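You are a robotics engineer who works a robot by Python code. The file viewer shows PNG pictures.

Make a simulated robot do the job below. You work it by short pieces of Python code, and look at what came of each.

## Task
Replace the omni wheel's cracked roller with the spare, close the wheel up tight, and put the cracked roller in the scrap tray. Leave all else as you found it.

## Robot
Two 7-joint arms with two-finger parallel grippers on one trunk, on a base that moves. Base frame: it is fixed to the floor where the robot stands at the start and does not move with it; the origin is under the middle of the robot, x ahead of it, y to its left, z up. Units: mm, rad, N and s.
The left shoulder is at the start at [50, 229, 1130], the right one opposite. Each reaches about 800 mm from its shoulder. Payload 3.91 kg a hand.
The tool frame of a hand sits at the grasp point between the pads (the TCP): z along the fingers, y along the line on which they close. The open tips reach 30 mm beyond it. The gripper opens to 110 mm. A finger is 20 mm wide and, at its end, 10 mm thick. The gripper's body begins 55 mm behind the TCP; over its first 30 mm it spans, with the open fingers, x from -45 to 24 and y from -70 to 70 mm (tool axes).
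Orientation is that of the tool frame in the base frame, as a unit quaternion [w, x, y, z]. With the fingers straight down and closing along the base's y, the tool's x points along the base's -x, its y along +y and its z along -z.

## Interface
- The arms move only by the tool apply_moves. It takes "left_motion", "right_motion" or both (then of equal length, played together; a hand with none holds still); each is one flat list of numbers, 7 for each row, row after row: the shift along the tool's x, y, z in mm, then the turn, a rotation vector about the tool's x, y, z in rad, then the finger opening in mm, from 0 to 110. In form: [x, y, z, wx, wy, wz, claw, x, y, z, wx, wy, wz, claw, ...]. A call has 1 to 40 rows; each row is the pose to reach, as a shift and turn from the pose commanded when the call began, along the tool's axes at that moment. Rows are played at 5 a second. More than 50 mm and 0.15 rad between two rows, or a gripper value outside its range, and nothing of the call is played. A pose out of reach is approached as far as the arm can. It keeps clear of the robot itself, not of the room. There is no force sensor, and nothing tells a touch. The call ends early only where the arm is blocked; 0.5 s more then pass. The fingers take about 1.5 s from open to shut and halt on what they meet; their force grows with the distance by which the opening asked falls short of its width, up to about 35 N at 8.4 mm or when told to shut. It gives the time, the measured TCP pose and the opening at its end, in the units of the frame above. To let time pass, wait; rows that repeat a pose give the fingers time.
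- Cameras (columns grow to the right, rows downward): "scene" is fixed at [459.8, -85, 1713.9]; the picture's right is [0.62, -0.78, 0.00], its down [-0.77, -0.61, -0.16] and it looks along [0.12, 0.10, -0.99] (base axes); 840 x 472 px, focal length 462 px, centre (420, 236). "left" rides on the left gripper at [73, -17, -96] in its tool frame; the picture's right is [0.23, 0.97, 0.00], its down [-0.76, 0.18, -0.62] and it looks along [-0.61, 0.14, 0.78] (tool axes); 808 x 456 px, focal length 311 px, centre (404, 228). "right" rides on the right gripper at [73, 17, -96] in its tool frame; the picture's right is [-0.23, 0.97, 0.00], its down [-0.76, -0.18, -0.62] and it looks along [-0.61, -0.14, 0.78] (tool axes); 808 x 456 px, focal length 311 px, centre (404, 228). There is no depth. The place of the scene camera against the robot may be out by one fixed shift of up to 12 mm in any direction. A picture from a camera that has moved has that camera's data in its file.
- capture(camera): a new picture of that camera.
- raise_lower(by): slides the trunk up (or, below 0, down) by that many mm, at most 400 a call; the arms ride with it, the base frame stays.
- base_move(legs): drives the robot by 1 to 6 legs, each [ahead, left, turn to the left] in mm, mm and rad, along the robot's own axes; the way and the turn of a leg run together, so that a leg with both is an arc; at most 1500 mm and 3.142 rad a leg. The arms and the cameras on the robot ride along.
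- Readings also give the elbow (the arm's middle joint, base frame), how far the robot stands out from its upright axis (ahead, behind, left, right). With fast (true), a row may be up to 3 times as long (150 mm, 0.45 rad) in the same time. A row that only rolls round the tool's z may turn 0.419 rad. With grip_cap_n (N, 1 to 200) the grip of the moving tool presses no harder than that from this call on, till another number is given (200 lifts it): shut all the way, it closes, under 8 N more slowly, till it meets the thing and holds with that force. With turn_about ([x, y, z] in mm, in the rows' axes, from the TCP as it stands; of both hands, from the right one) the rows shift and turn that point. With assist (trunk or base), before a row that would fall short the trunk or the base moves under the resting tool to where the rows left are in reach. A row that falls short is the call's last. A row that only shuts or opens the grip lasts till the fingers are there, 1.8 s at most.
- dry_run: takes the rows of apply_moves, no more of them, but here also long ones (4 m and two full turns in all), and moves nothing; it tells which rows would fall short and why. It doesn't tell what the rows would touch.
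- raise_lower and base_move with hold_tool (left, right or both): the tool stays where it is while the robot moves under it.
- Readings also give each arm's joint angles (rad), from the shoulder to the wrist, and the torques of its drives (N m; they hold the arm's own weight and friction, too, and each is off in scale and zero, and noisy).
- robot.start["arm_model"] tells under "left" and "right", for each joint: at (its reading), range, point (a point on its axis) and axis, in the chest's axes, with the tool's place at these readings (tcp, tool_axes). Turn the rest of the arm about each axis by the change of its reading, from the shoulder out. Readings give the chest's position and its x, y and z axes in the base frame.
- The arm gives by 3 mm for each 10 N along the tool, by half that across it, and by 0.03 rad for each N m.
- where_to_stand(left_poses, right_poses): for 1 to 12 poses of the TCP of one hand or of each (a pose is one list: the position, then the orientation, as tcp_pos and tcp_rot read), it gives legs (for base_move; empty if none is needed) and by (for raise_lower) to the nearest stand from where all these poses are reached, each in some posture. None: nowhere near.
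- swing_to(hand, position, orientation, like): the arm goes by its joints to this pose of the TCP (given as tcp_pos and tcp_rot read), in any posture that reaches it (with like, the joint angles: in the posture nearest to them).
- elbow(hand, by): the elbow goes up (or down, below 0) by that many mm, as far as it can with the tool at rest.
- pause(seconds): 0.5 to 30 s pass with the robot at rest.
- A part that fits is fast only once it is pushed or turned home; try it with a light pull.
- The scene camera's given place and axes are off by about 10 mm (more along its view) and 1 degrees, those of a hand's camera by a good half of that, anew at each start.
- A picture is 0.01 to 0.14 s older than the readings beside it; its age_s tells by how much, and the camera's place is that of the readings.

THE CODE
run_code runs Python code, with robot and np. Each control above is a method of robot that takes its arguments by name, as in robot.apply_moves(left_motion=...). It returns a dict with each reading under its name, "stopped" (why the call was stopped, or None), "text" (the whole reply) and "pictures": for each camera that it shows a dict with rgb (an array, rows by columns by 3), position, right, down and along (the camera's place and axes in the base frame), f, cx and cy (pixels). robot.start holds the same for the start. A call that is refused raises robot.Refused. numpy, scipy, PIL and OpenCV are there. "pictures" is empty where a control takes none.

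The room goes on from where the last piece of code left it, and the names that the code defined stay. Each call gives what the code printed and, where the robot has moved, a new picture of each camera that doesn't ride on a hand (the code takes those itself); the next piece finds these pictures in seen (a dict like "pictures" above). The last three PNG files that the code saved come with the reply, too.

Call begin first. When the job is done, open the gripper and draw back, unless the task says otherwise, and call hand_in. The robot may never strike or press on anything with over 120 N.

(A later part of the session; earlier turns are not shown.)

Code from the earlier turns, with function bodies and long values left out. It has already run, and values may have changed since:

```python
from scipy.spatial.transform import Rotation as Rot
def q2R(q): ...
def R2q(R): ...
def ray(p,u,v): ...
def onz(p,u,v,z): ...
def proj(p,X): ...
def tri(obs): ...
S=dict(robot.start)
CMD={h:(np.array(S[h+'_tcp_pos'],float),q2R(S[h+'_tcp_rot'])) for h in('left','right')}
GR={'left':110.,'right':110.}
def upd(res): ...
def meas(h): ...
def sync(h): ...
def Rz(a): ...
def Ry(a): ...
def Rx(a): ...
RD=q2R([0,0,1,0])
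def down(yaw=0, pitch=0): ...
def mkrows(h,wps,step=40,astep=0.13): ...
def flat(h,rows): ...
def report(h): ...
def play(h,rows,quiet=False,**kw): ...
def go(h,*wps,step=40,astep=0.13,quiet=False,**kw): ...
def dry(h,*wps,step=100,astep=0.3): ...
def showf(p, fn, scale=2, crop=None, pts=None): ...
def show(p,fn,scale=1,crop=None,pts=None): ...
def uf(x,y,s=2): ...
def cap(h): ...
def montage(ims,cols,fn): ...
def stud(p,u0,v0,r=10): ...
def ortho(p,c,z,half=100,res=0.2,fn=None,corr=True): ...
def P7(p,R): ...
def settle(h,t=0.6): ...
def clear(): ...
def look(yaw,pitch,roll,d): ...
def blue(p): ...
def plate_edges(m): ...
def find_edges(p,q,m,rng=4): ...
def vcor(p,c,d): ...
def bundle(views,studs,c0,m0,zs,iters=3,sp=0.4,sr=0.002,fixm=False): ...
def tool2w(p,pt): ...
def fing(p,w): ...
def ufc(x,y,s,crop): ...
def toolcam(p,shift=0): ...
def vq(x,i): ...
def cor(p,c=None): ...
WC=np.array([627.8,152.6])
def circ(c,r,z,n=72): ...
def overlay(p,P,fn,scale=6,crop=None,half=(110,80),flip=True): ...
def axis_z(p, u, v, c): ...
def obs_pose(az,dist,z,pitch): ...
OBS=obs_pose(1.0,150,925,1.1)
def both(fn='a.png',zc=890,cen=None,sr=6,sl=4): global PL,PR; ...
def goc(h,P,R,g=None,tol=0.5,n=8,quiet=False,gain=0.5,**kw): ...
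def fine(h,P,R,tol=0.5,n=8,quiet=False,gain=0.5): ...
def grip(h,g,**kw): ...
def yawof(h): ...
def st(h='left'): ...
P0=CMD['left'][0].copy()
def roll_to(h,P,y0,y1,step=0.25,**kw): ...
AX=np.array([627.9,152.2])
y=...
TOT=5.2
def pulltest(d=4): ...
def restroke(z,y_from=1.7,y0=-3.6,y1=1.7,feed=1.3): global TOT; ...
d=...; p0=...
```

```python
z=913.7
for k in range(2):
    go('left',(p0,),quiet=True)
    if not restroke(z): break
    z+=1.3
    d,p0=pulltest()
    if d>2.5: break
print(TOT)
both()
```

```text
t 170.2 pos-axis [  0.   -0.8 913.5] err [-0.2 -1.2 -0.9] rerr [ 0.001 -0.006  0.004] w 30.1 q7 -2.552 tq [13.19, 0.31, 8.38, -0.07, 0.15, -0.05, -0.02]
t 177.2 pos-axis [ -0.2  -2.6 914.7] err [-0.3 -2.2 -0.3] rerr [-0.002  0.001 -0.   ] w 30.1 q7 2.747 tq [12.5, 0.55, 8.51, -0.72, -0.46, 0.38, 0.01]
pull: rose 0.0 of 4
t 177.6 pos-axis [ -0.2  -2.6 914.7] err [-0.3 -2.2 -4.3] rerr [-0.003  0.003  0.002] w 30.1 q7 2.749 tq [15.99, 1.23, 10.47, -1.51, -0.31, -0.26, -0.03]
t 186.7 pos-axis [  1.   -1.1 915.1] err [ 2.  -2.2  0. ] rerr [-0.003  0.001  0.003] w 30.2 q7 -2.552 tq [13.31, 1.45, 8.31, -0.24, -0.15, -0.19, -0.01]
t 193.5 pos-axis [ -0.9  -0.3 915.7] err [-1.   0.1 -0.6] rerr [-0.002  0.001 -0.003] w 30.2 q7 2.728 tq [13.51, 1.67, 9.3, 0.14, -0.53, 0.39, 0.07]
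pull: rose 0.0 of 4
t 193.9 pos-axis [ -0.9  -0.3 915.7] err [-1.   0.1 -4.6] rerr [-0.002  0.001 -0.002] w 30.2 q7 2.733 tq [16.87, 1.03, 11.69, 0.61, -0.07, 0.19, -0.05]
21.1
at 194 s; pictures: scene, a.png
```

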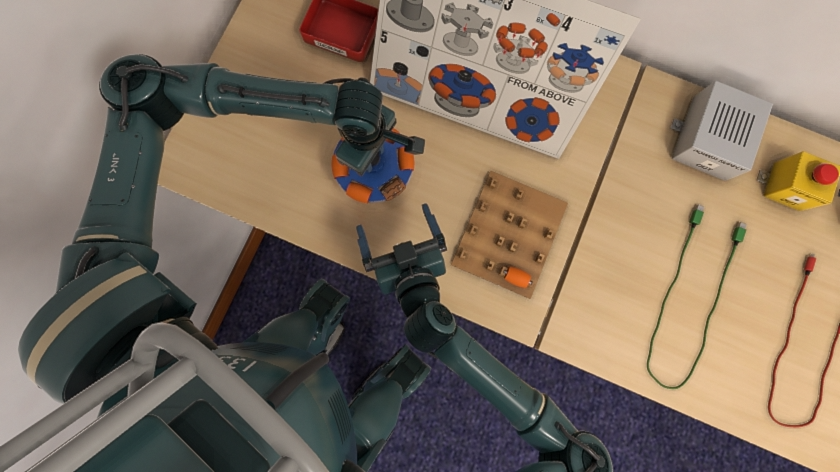

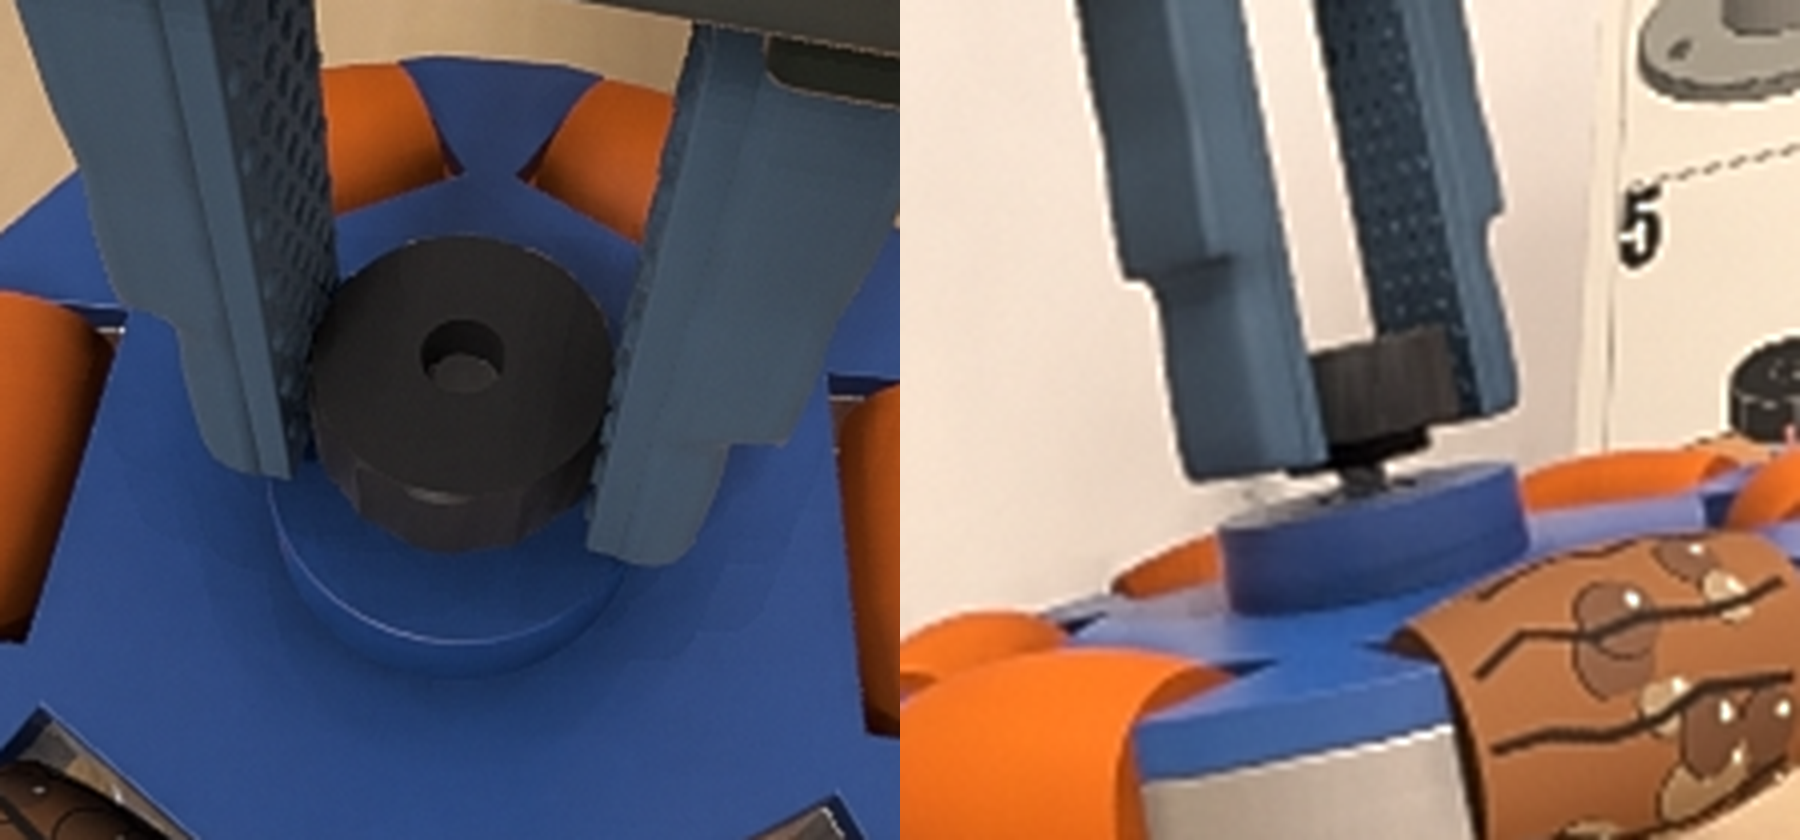

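```python
print(S['chest position'],S['left_elbow'],S['left_joint angles'],clear())
z=911.2+TOT/2/np.pi*1.25+0.5
for k in range(3):
    go('left',(p0,),quiet=True)
    if not restroke(z,feed=1.1): break
    z+=1.06
    d,p0=pulltest()
    if d>2.5: break
print(TOT,S['chest position'],S['left_elbow'],S['left_joint angles'],clear())
both()
```

```text
[169.3, -26.7, 1148.3] [459.8, 399.6, 1100.0] [1.368, 0.75, -1.44, 1.794, 1.428, -1.593, 2.733] 125
t 202.9 pos-axis [ -0.2  -0.5 915.7] err [-0.8 -1.1 -0.5] rerr [ 0.002 -0.002  0.004] w 30.4 q7 -2.559 tq [13.18, 0.63, 8.65, 0.57, 0.19, 0.03, 0.02]
t 210.0 pos-axis [ -0.8  -1.1 917.5] err [-0.9 -0.7  0.5] rerr [-0.     0.003  0.002] w 30.3 q7 2.737 tq [12.84, 1.31, 8.36, 0.73, -0.11, 0.03, -0.05]
pull: rose 3.3 of 4
t 210.5 pos-axis [ -1.2  -2.  920.8] err [-1.3 -1.6 -0.2] rerr [-0.     0.003  0.002] w 30.3 q7 2.738 tq [13.55, 1.71, 8.75, 0.87, 0.21, -0.14, -0.04]
26.400000000000002 [168.7, -25.9, 1147.8] [454.3, 399.6, 1099.5] [1.37, 0.75, -1.431, 1.796, 1.429, -1.606, 2.738] 124
at 211 s; pictures: scene, a.png
```

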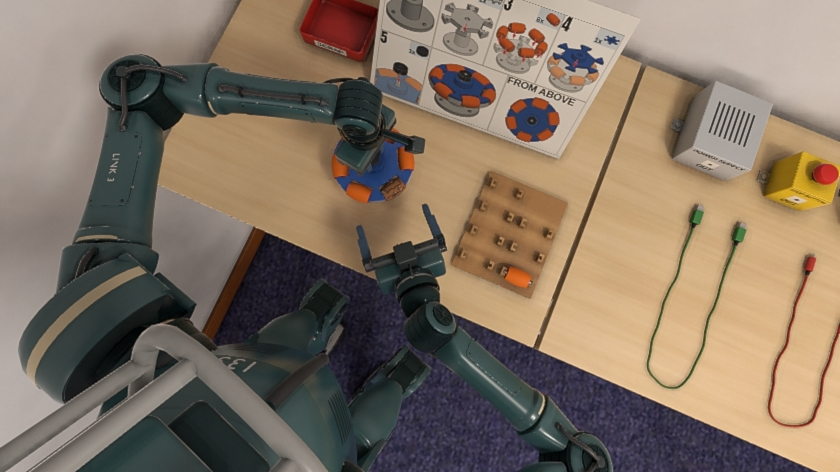

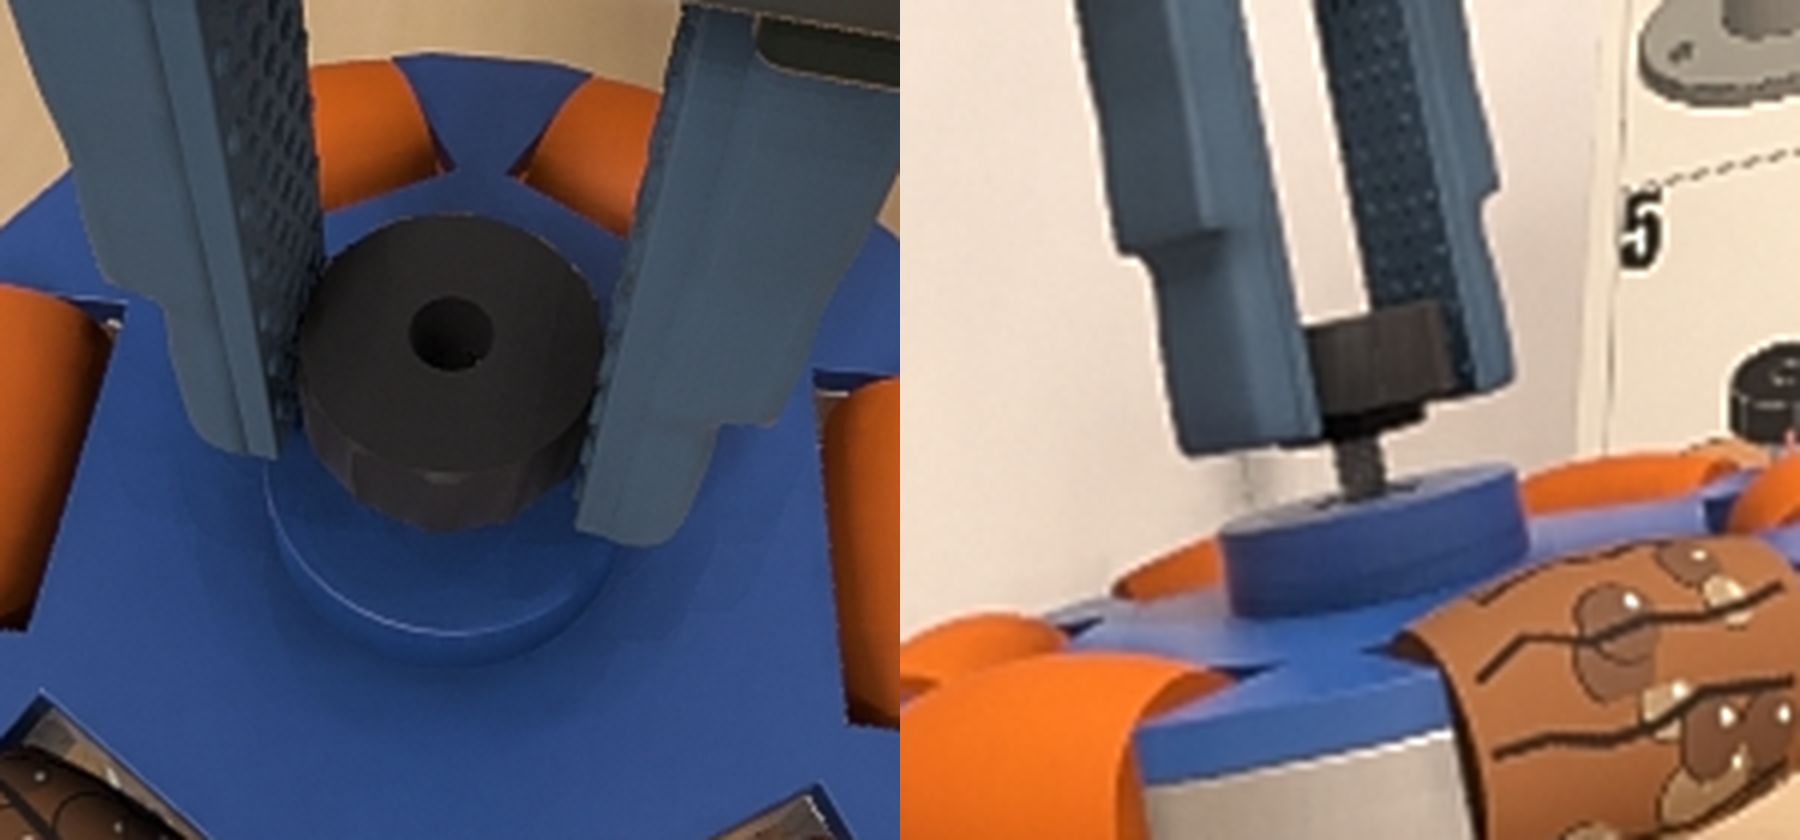

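```python
NUTREF=dict(PL=PL,PR=PR,pose=meas('left'),cmd=CMD['left'])
for z in(925,930,935):
    go('left',([*AX,z],),quiet=True); st()
both('b.png')
NUTREF['PL2']=PL;NUTREF['PR2']=PR
go('left',([*AX,965],),quiet=True)
go('right',(OBS[0]+[-20,-60,30],))
go('left',([*AX,965],down(0.3)),astep=0.14)
PN=np.array([510,225.])
dry('left',([*PN,965],down(0.3)),([*PN,832],))
go('left',([570,190,965],down(0.3))); print(clear())
go('left',([*PN,930],down(0.3))); print(clear())
pl=cap('left'); showf(pl,'a.png')
```

```text
t 211.0 pos-axis [  0.8  -1.3 925. ] err [ 0.7 -0.9  0. ] rerr [-0.003  0.003  0.001] w 30.3 q7 2.735 tq [13.39, 1.76, 8.43, 0.51, 0.09, -0.15, -0.03]
t 211.6 pos-axis [  0.8  -0.5 930.5] err [ 0.7 -0.1  0.5] rerr [-0.002  0.001  0.001] w 30.3 q7 2.731 tq [13.02, 1.77, 8.42, 0.54, 0.07, -0.14, 0.01]
t 212.0 pos-axis [  0.   -0.3 933.7] err [-0.1  0.1 -1.3] rerr [-0.     0.003  0.001] w 30.3 q7 2.733 tq [13.57, 1.23, 8.48, 0.71, 0.09, -0.16, 0.02]
right t 213.5 pos [524.9 -35.8 955.2] err [-1.9 -2.2  0.2] rerr [-0.003 -0.004 -0.002] w 109.6 q [0.934, 0.85, -1.388, 2.428, -2.761, 0.761, -2.361]
left t 216.0 pos [628.4 150.5 965.3] err [ 0.5 -1.7  0.3] rerr [0.    0.    0.001] w 30.3 q [1.477, 0.749, -1.435, 1.794, 1.518, -1.656, 1.344]
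every row is in reach
left t 216.9 pos [570.6 189.7 962.4] err [ 0.6 -0.3 -2.6] rerr [-0.002 -0.     0.003] w 30.3 q [1.443, 0.963, -1.408, 2.056, 1.532, -1.653, 1.393]
68
left t 217.7 pos [507.8 224.7 929.2] err [-2.2 -0.3 -0.8] rerr [-0.002 -0.     0.003] w 30.3 q [1.342, 1.183, -1.435, 2.285, 1.456, -1.569, 1.403]
15
at 218 s; pictures: scene, b.png, a.png
```

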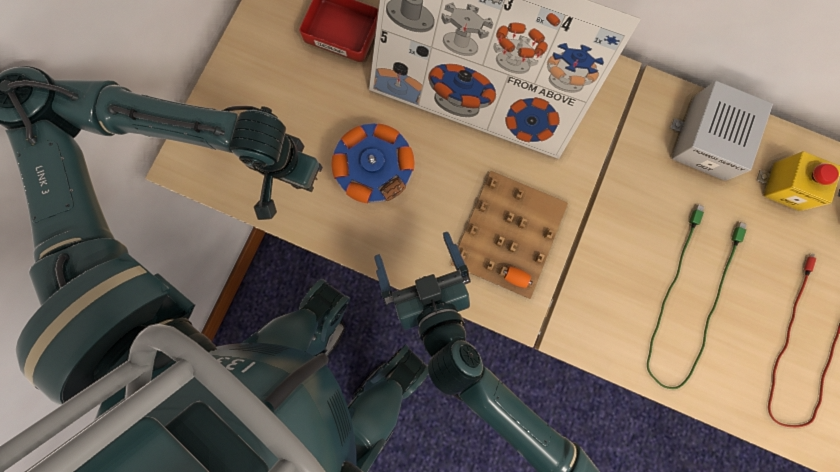

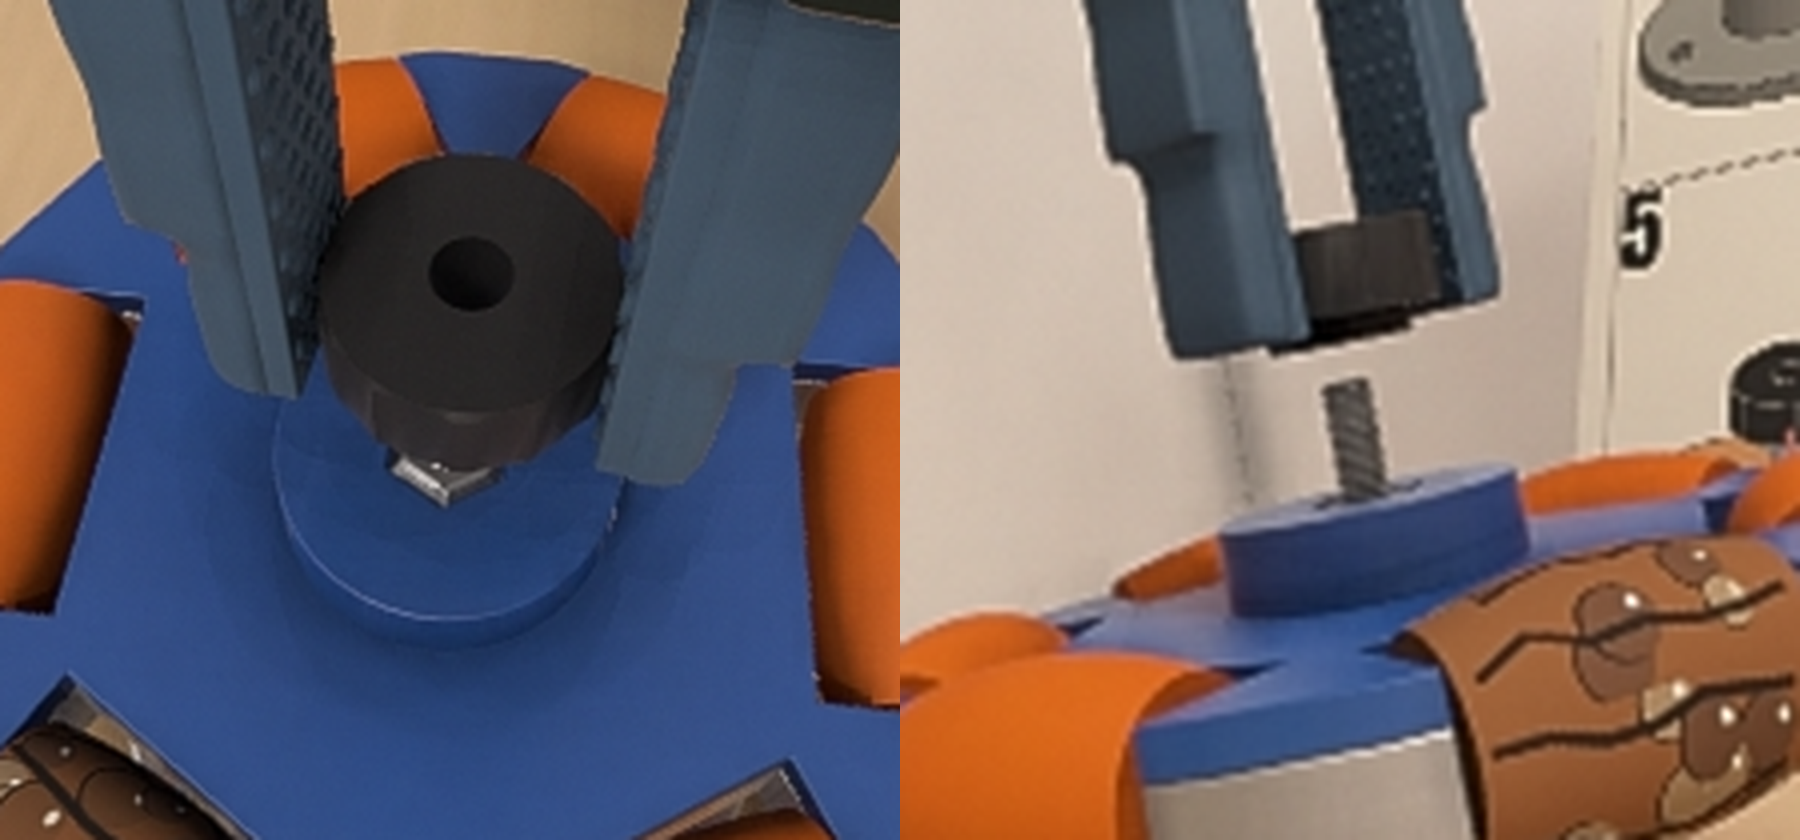

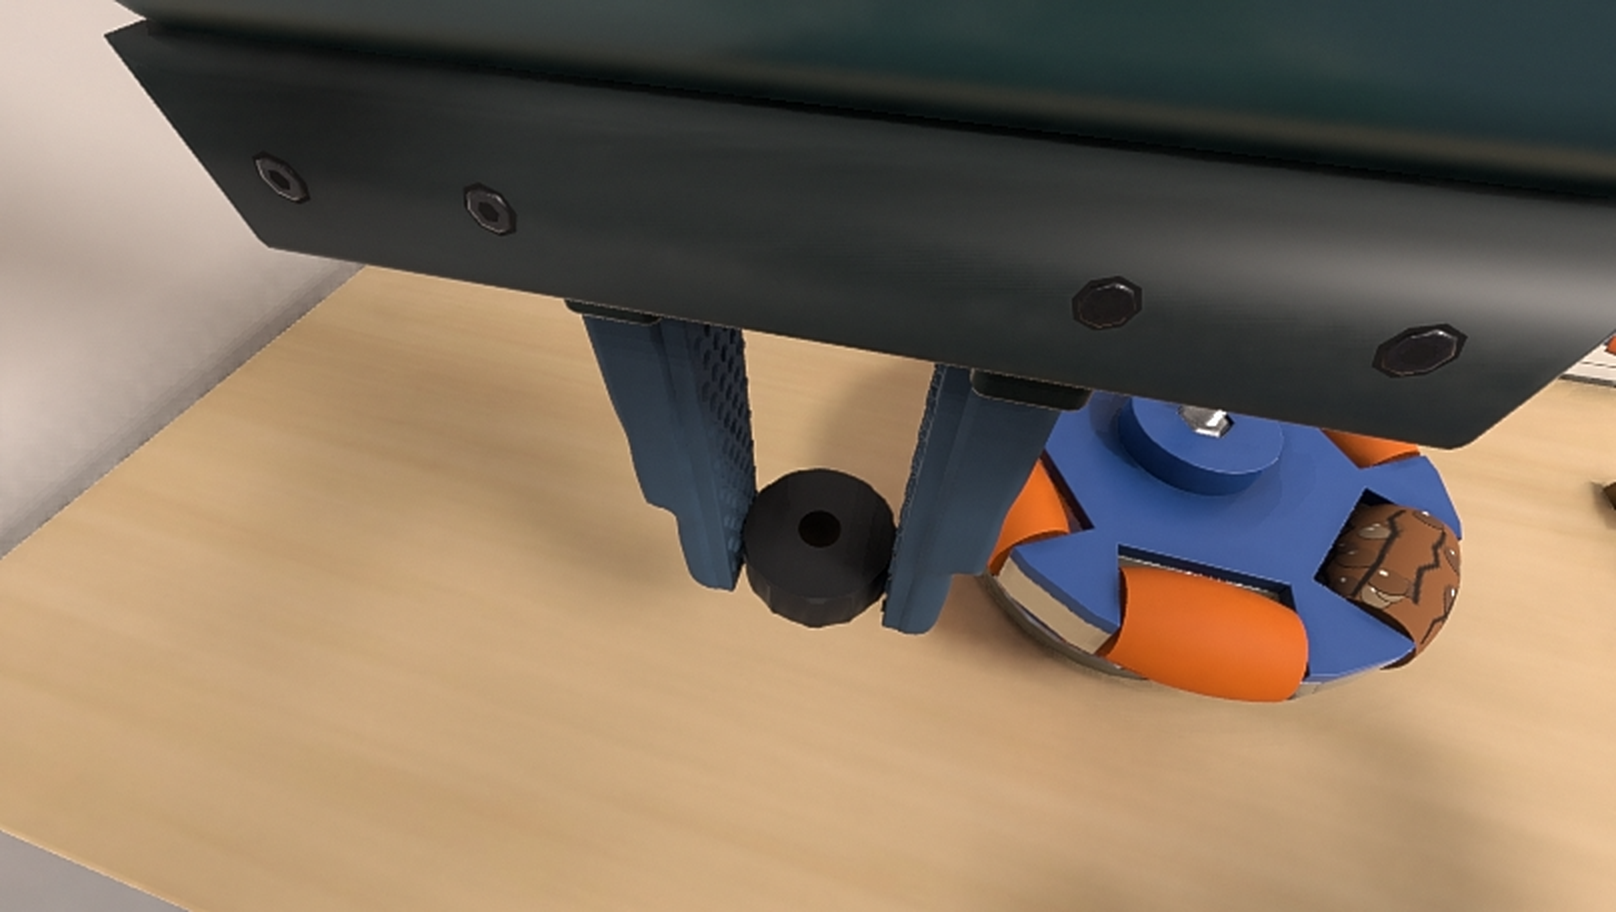

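```python
PN=np.array([492,140.])
go('left',([*PN,925],down(0.3))); print(clear())
go('left',([*PN,870],down(0.3))); print(clear())
goc('left',[*PN,842],down(0.3),tol=1.0,n=3); print(clear())
c0=CMD['left'][0].copy()
for k in range(1,9):
    go('left',(c0-[0,0,2*k],),(None,),quiet=True)
    p=meas('left')[0]; e=p[2]-CMD['left'][0][2]
    print(k,p,round(e,1),S['left_joint torques'][:4])
    if e>2.2: break
pl=cap('left'); showf(pl,'a.png')
```

```text
left t 218.7 pos [491.4 139.3 923.3] err [-0.6 -0.7 -1.7] rerr [0.    0.    0.005] w 30.3 q [1.323, 0.899, -1.449, 2.318, 1.408, -1.621, 1.716]
83
left t 219.5 pos [493.4 138.5 870. ] err [ 1.4 -1.5  0. ] rerr [0.002 0.    0.005] w 30.3 q [1.232, 0.885, -1.548, 2.265, 1.253, -1.524, 1.693]
86
left t 221.8 at [493.3 141.3 842.3] off [1.3 1.3 0.3] [ 0.002  0.    -0.003] cmdoff [-0.8  2.1  0.5] w 30.3 q [1.173, 0.883, -1.583, 2.234, 1.175, -1.478, 1.672]
87
1 [492.3 141.  839.6] -0.9 [9.12, 2.03, 6.96, 2.01]
2 [491.7 141.3 837.7] -0.8 [9.2, 2.12, 6.94, 1.95]
3 [491.7 138.9 835.9] -0.6 [9.36, 2.17, 6.86, 2.05]
4 [490.8 140.4 833.7] -0.8 [8.95, 2.3, 7.01, 1.96]
5 [492.5 141.5 832.6] 0.1 [9.28, 1.95, 6.99, 2.1]
6 [490.7 140.2 832.1] 1.6 [8.6, 1.89, 6.63, 1.8]
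7 [490.8 140.2 832. ] 3.5 [8.63, 2.87, 6.2, 1.16]
at 226 s; pictures: scene, a.png
```

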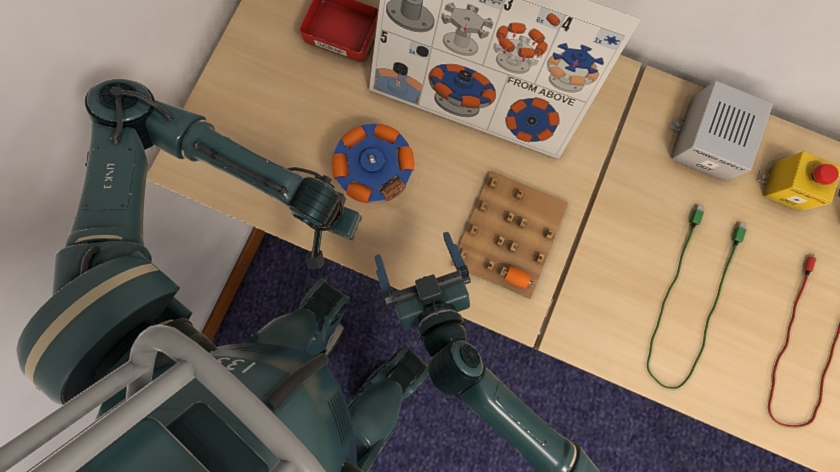

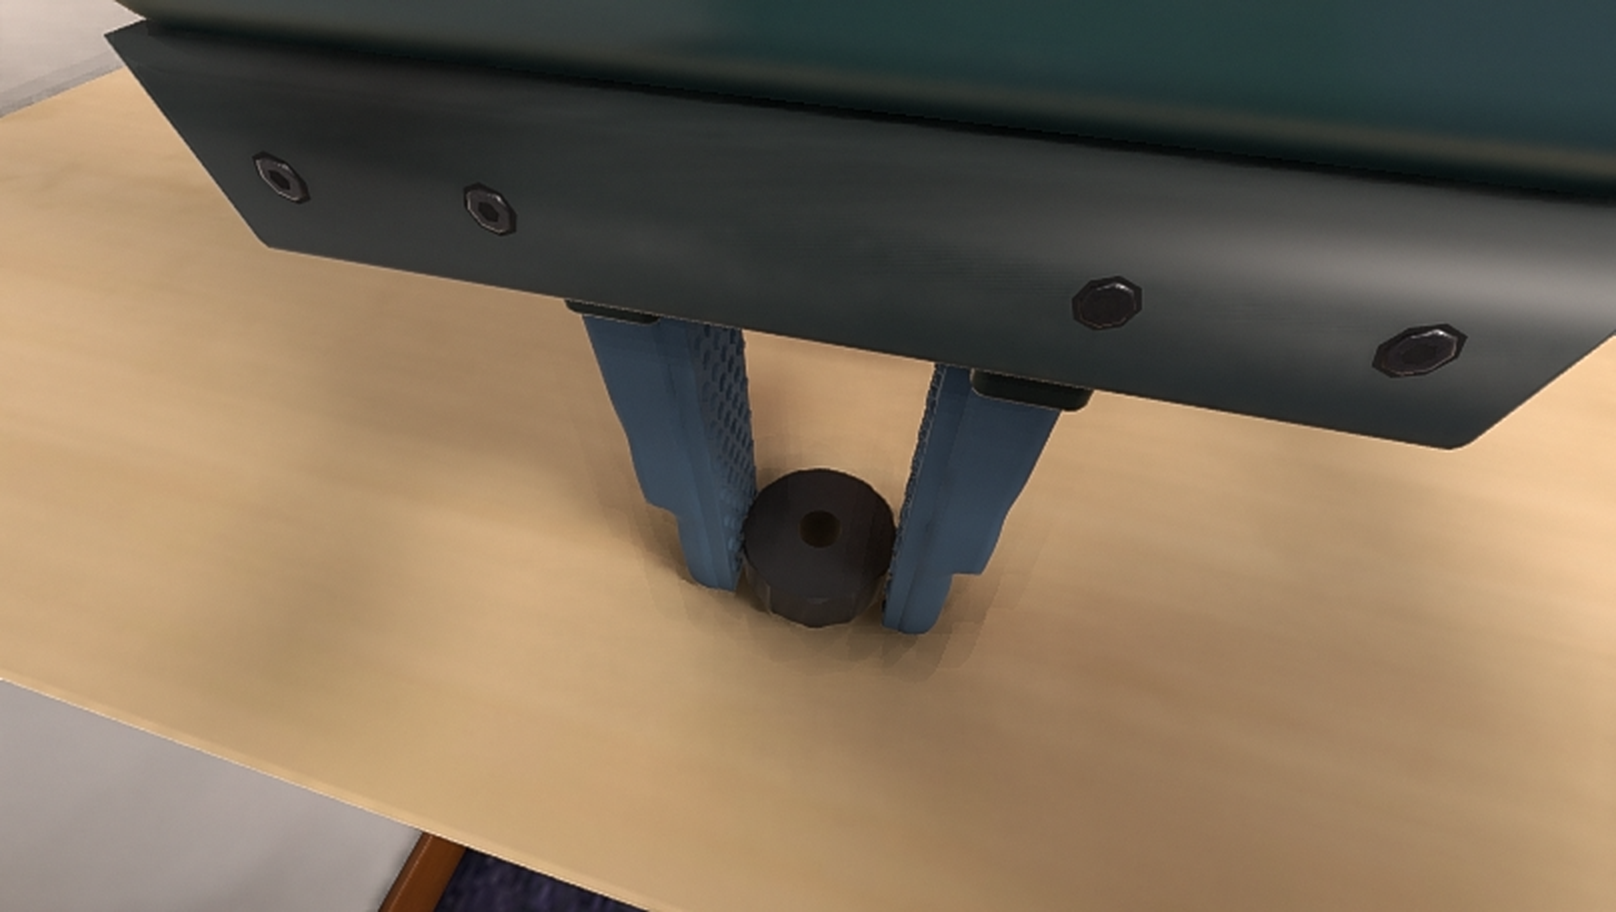

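```python
go('left',([CMD['left'][0][0],CMD['left'][0][1],831.2],),quiet=True)
NUTPARK=meas('left'); NUTPIC=cap('left'); print(NUTPARK[0])
go('left',(None,None,40),(None,None,58),(None,None,58))
pl=cap('left'); showf(pl,'b.png')
go('left',([*PN,860],),([*PN,950],),([*AX,950],down(0.0)))
go('right',OBS)
goc('left',[*AX,925],down(0.0),tol=0.8,n=4)
both()
```

```text
[490.8 140.2 832.1]
left t 227.3 pos [490.7 140.2 832.1] err [-0.5 -1.9  0.9] rerr [ 0.004  0.001 -0.002] w 58.6 q [1.15, 0.88, -1.593, 2.224, 1.145, -1.461, 1.67]
left t 229.5 pos [624.1 152.5 949.1] err [-3.8  0.3 -0.9] rerr [-0.004 -0.004  0.002] w 58.6 q [1.41, 0.761, -1.408, 1.813, 1.468, -1.642, 1.045]
right t 230.4 pos [541.3  22.5 926.6] err [-5.5 -3.9  1.6] rerr [-0.005 -0.003 -0.   ] w 109.6 q [0.873, 0.609, -1.412, 2.243, -2.869, 0.808, -2.358]
left t 233.0 at [627.8 149.8 925. ] off [-0.1 -2.4  0. ] [0.002 0.004 0.004] cmdoff [ 0.9 -0.5  0.2] w 58.6 q [1.372, 0.742, -1.426, 1.785, 1.431, -1.616, 1.037]
at 233 s; pictures: scene, b.png, a.png
```

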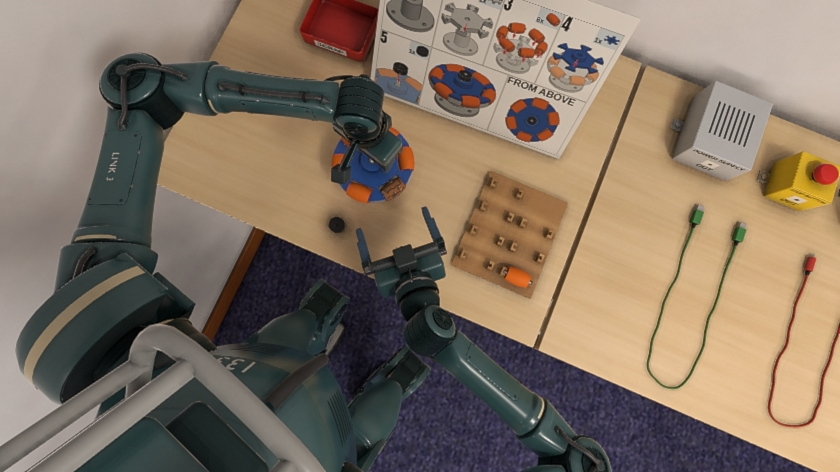

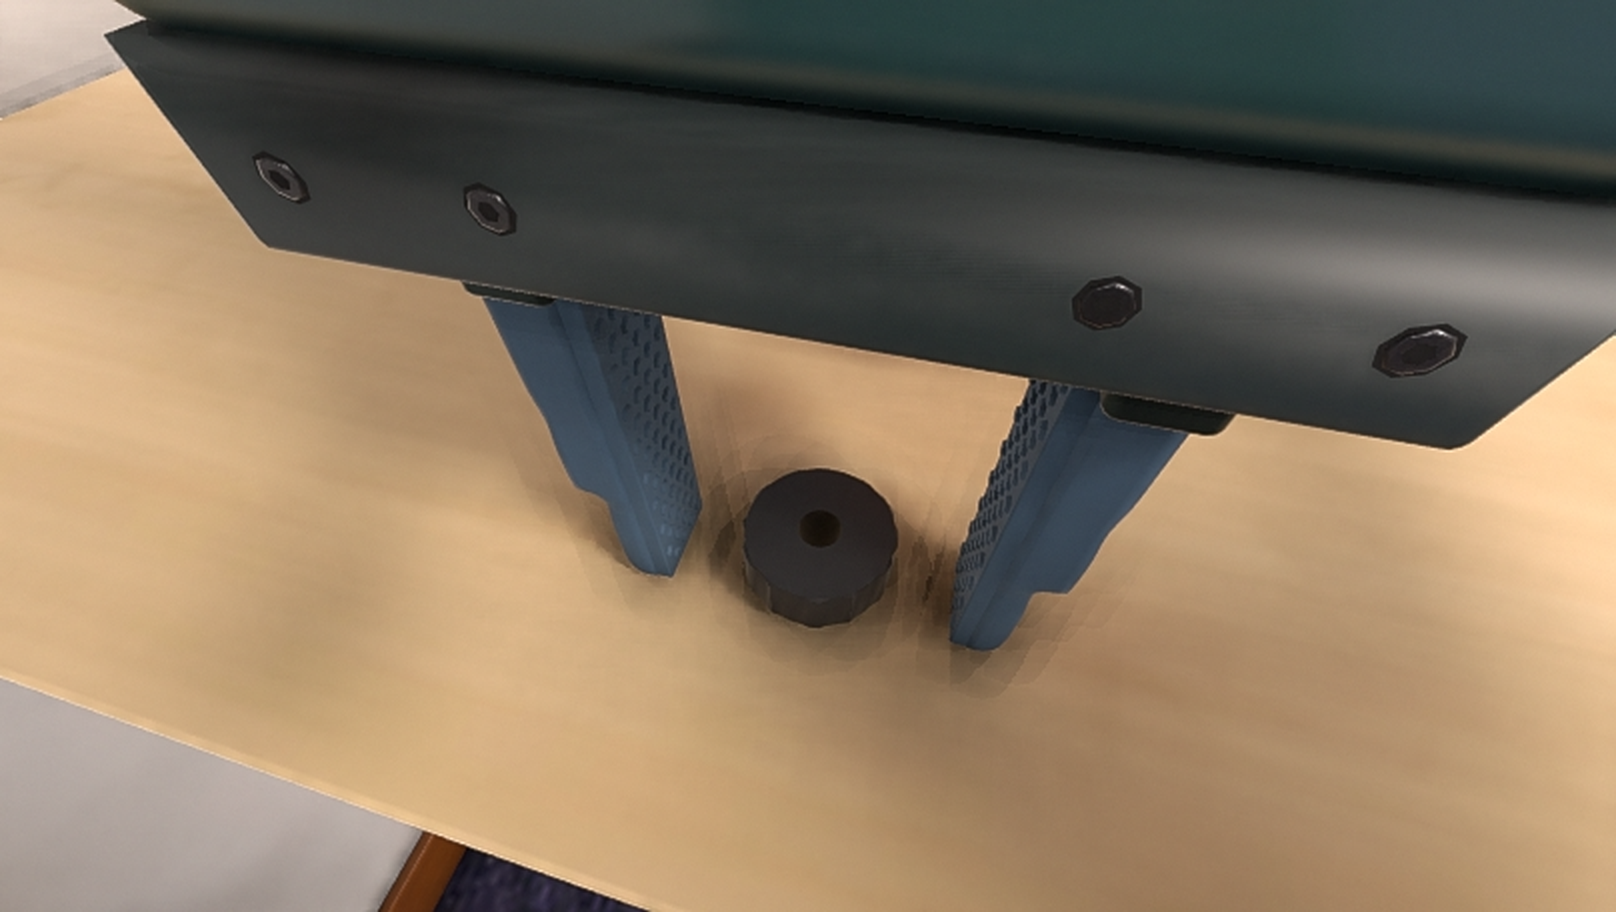

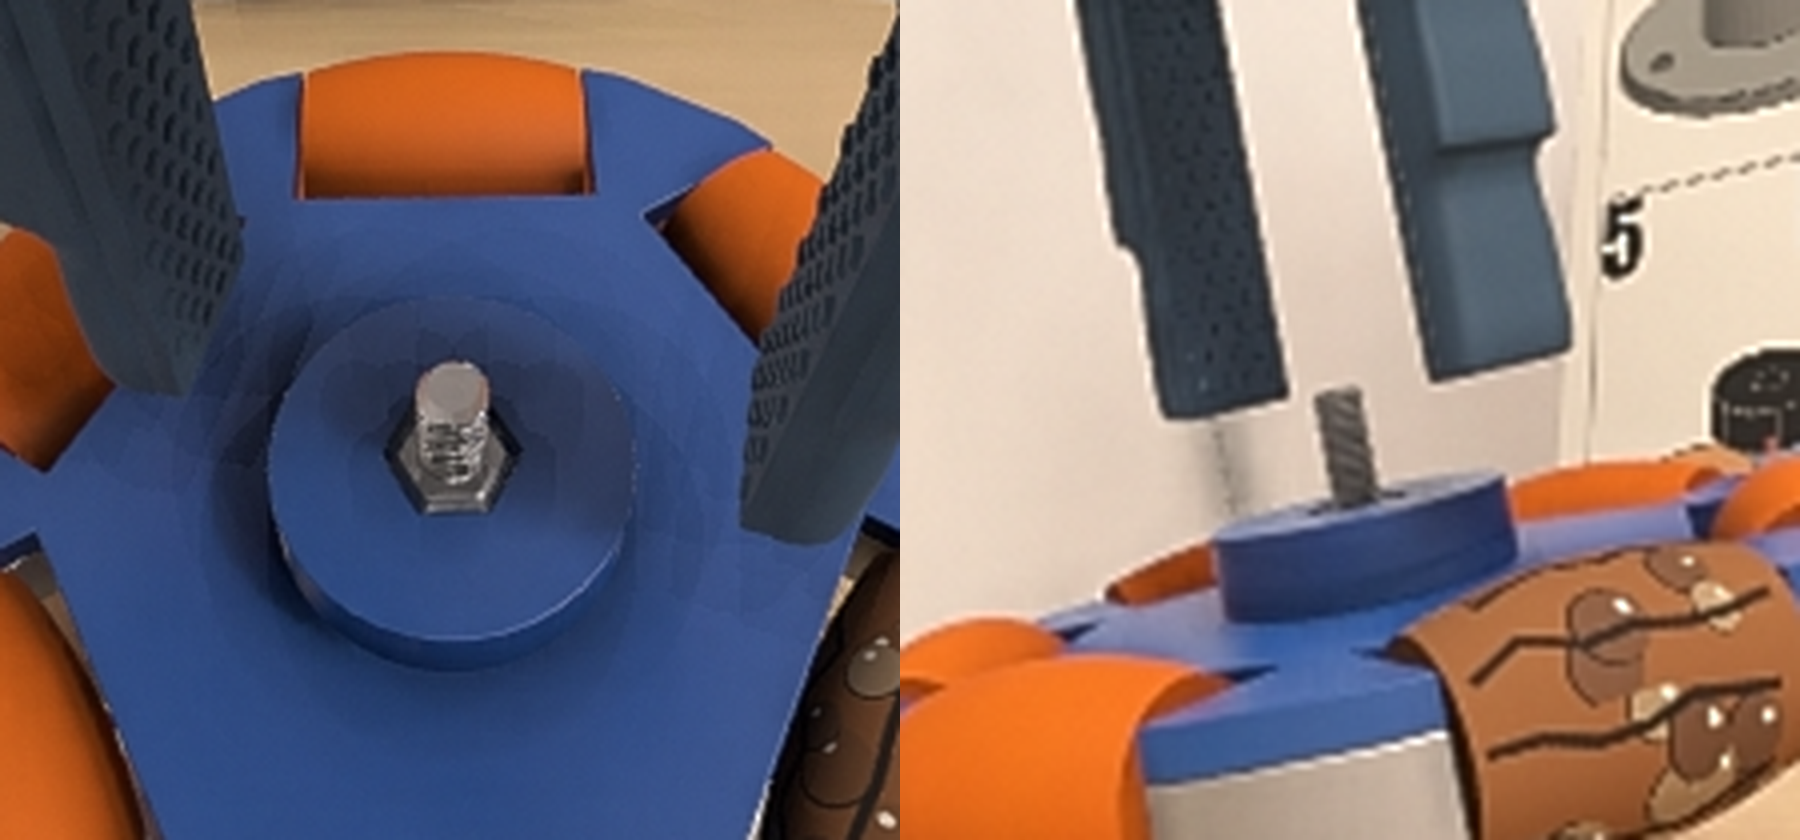

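```python
AX=np.array([627.9,152.4])
go('left',([*AX,908],down(0.0)),quiet=True); st()
go('left',([*AX,899],down(0.0)),(None,),quiet=True); st()
both(zc=880)
def intool(p,u,v,ztool):
    q=toolcam(p); q['f']=cor(p)['f']; return onz(q,u,v,ztool)
showf(PL,'b.png',6,(300,90,500,290))
```

```text
t 233.6 pos-axis [  0.2   1.3 908.2] err [0.1 1.5 0.2] rerr [-0.    -0.002  0.002] w 58.6 q7 1.03 tq [12.88, 2.0, 8.52, 1.04, 0.03, -0.05, 0.01]
t 234.2 pos-axis [ -1.3   1.3 898.6] err [-1.4  1.5 -0.4] rerr [-0.002 -0.002  0.002] w 58.6 q7 1.028 tq [12.75, 2.05, 8.39, 0.83, 0.0, -0.06, -0.01]
at 234 s; pictures: scene, a.png, b.png
```

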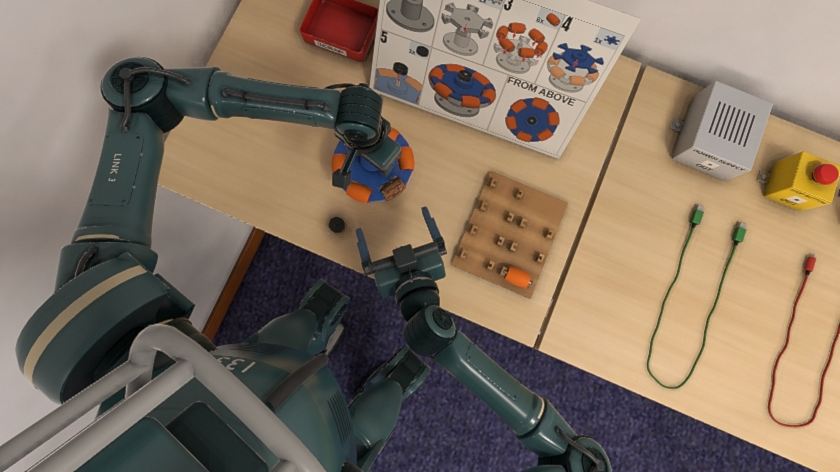

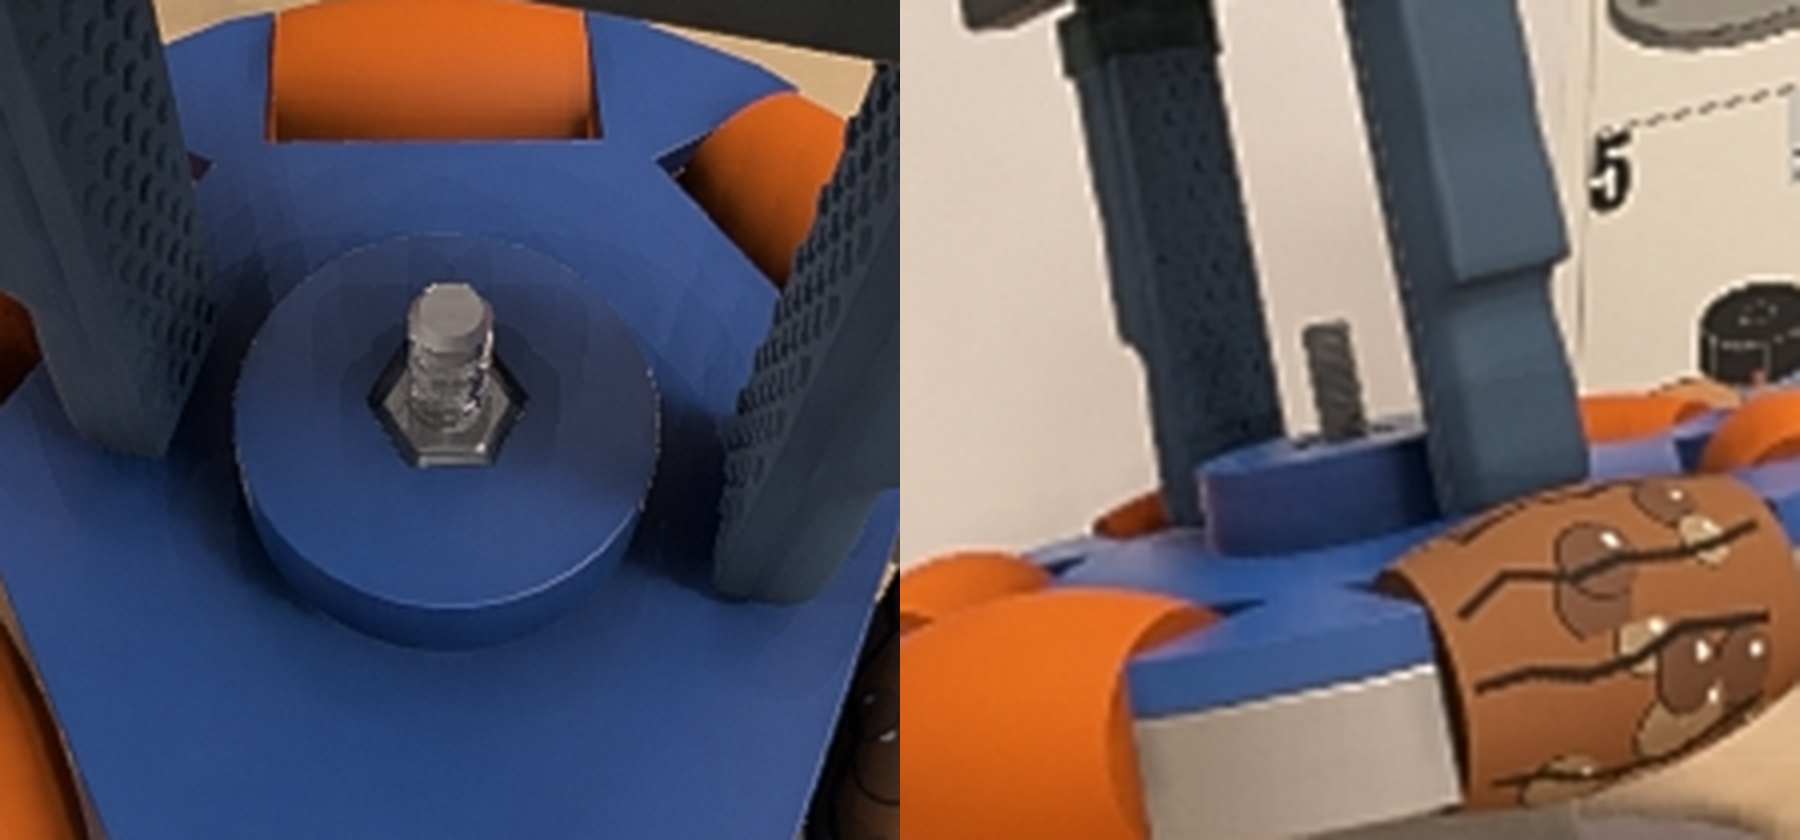

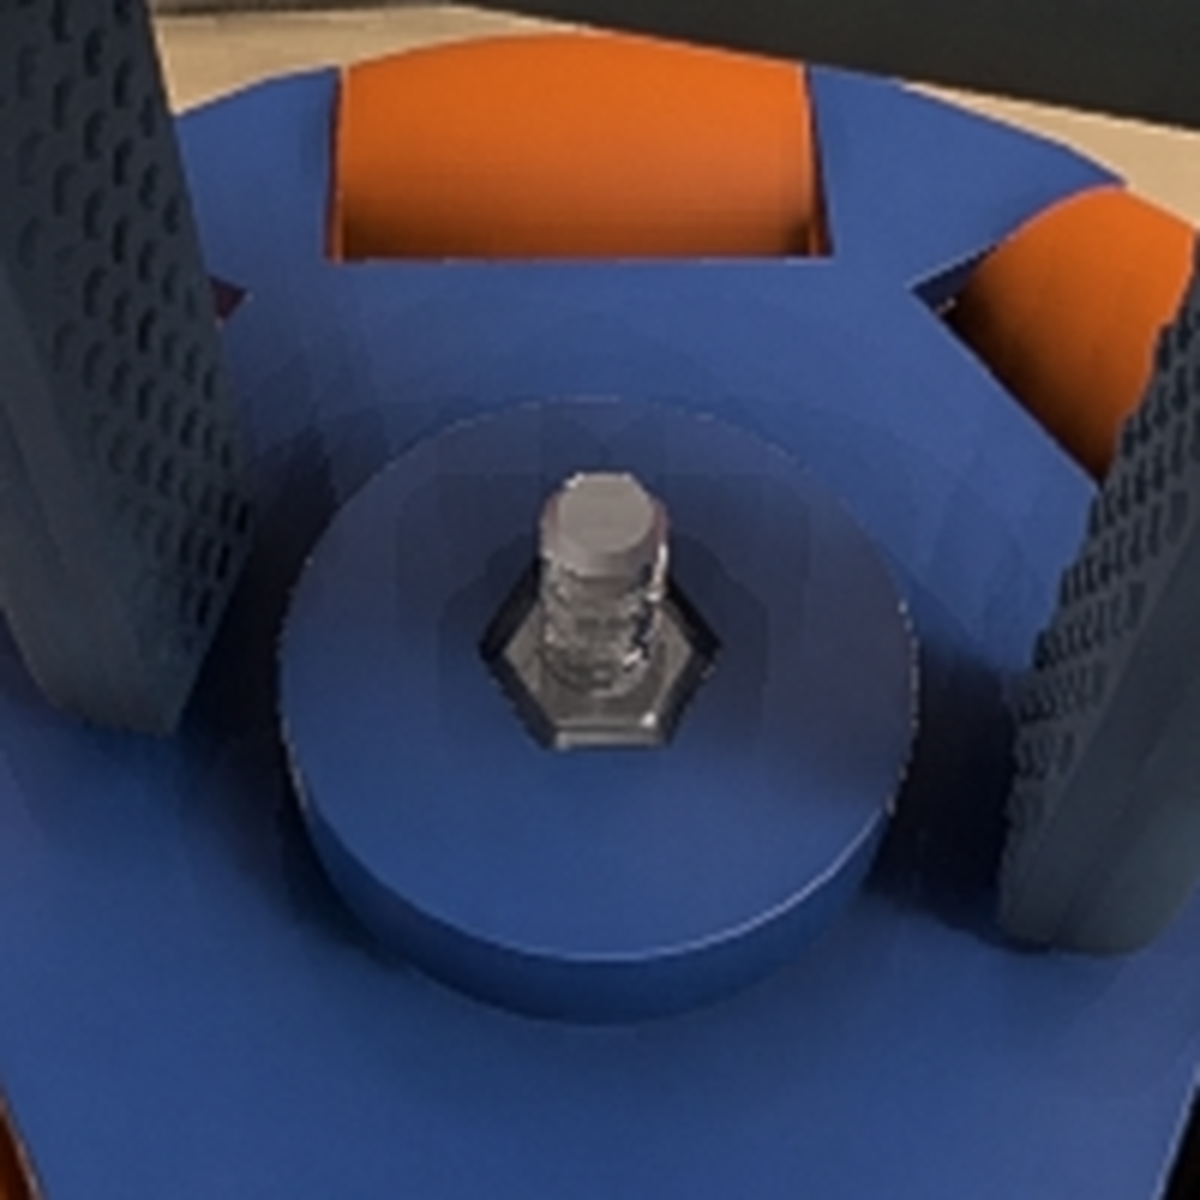

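```python
cf=(300,90,500,290)
print(intool(PL,*ufc(600,645,6,cf),20.7),intool(PL,*ufc(604,515,6,cf),2))
grip('left',0,quiet=True); st()
PLREF={}
both('b.png',zc=880); PLREF[0]=(PL,PR)
for dz in(3,8,16,24):
    r_=go('left',([*AX,899+dz],),(None,),quiet=True); st()
    PLREF[dz]=(cap('left'),cap('right'))
    if r_['stopped'] or meas('left')[0][2]-CMD['left'][0][2]<-2.8: break
both(zc=890,sl=3,sr=4)
```

```text
[-4.946 -0.363 20.7  ] [-3.842 -0.507  2.   ]
t 235.2 pos-axis [ -1.3   1.4 898.6] err [-1.4  1.6 -0.4] rerr [-0.002 -0.002  0.002] w 44.7 q7 1.028 tq [13.12, 1.73, 8.47, 1.0, 0.04, -0.16, 0.02]
t 235.7 pos-axis [ -0.5  -0.2 901.2] err [-0.6  0.  -0.8] rerr [0.    0.    0.002] w 44.7 q7 1.028 tq [14.71, 1.01, 9.81, 1.11, 0.01, 0.12, -0.01]
t 236.2 pos-axis [  0.8  -0.6 907.4] err [ 0.7 -0.4  0.4] rerr [0.002 0.002 0.   ] w 44.7 q7 1.03 tq [15.14, 0.53, 9.84, 0.87, -0.04, 0.33, 0.02]
t 236.8 pos-axis [  0.3   0.8 914.5] err [ 0.2  1.  -0.5] rerr [0.004 0.002 0.   ] w 44.7 q7 1.031 tq [15.24, 0.69, 10.33, 0.84, -0.07, 0.57, 0.02]
t 237.3 pos-axis [  0.   -2.3 920.7] err [-0.1 -2.1 -2.3] rerr [-0.004 -0.002  0.   ] w 44.7 q7 1.037 tq [14.36, 1.11, 9.21, 0.53, 0.11, -0.16, -0.03]
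at 237 s; pictures: scene, b.png, a.png
```

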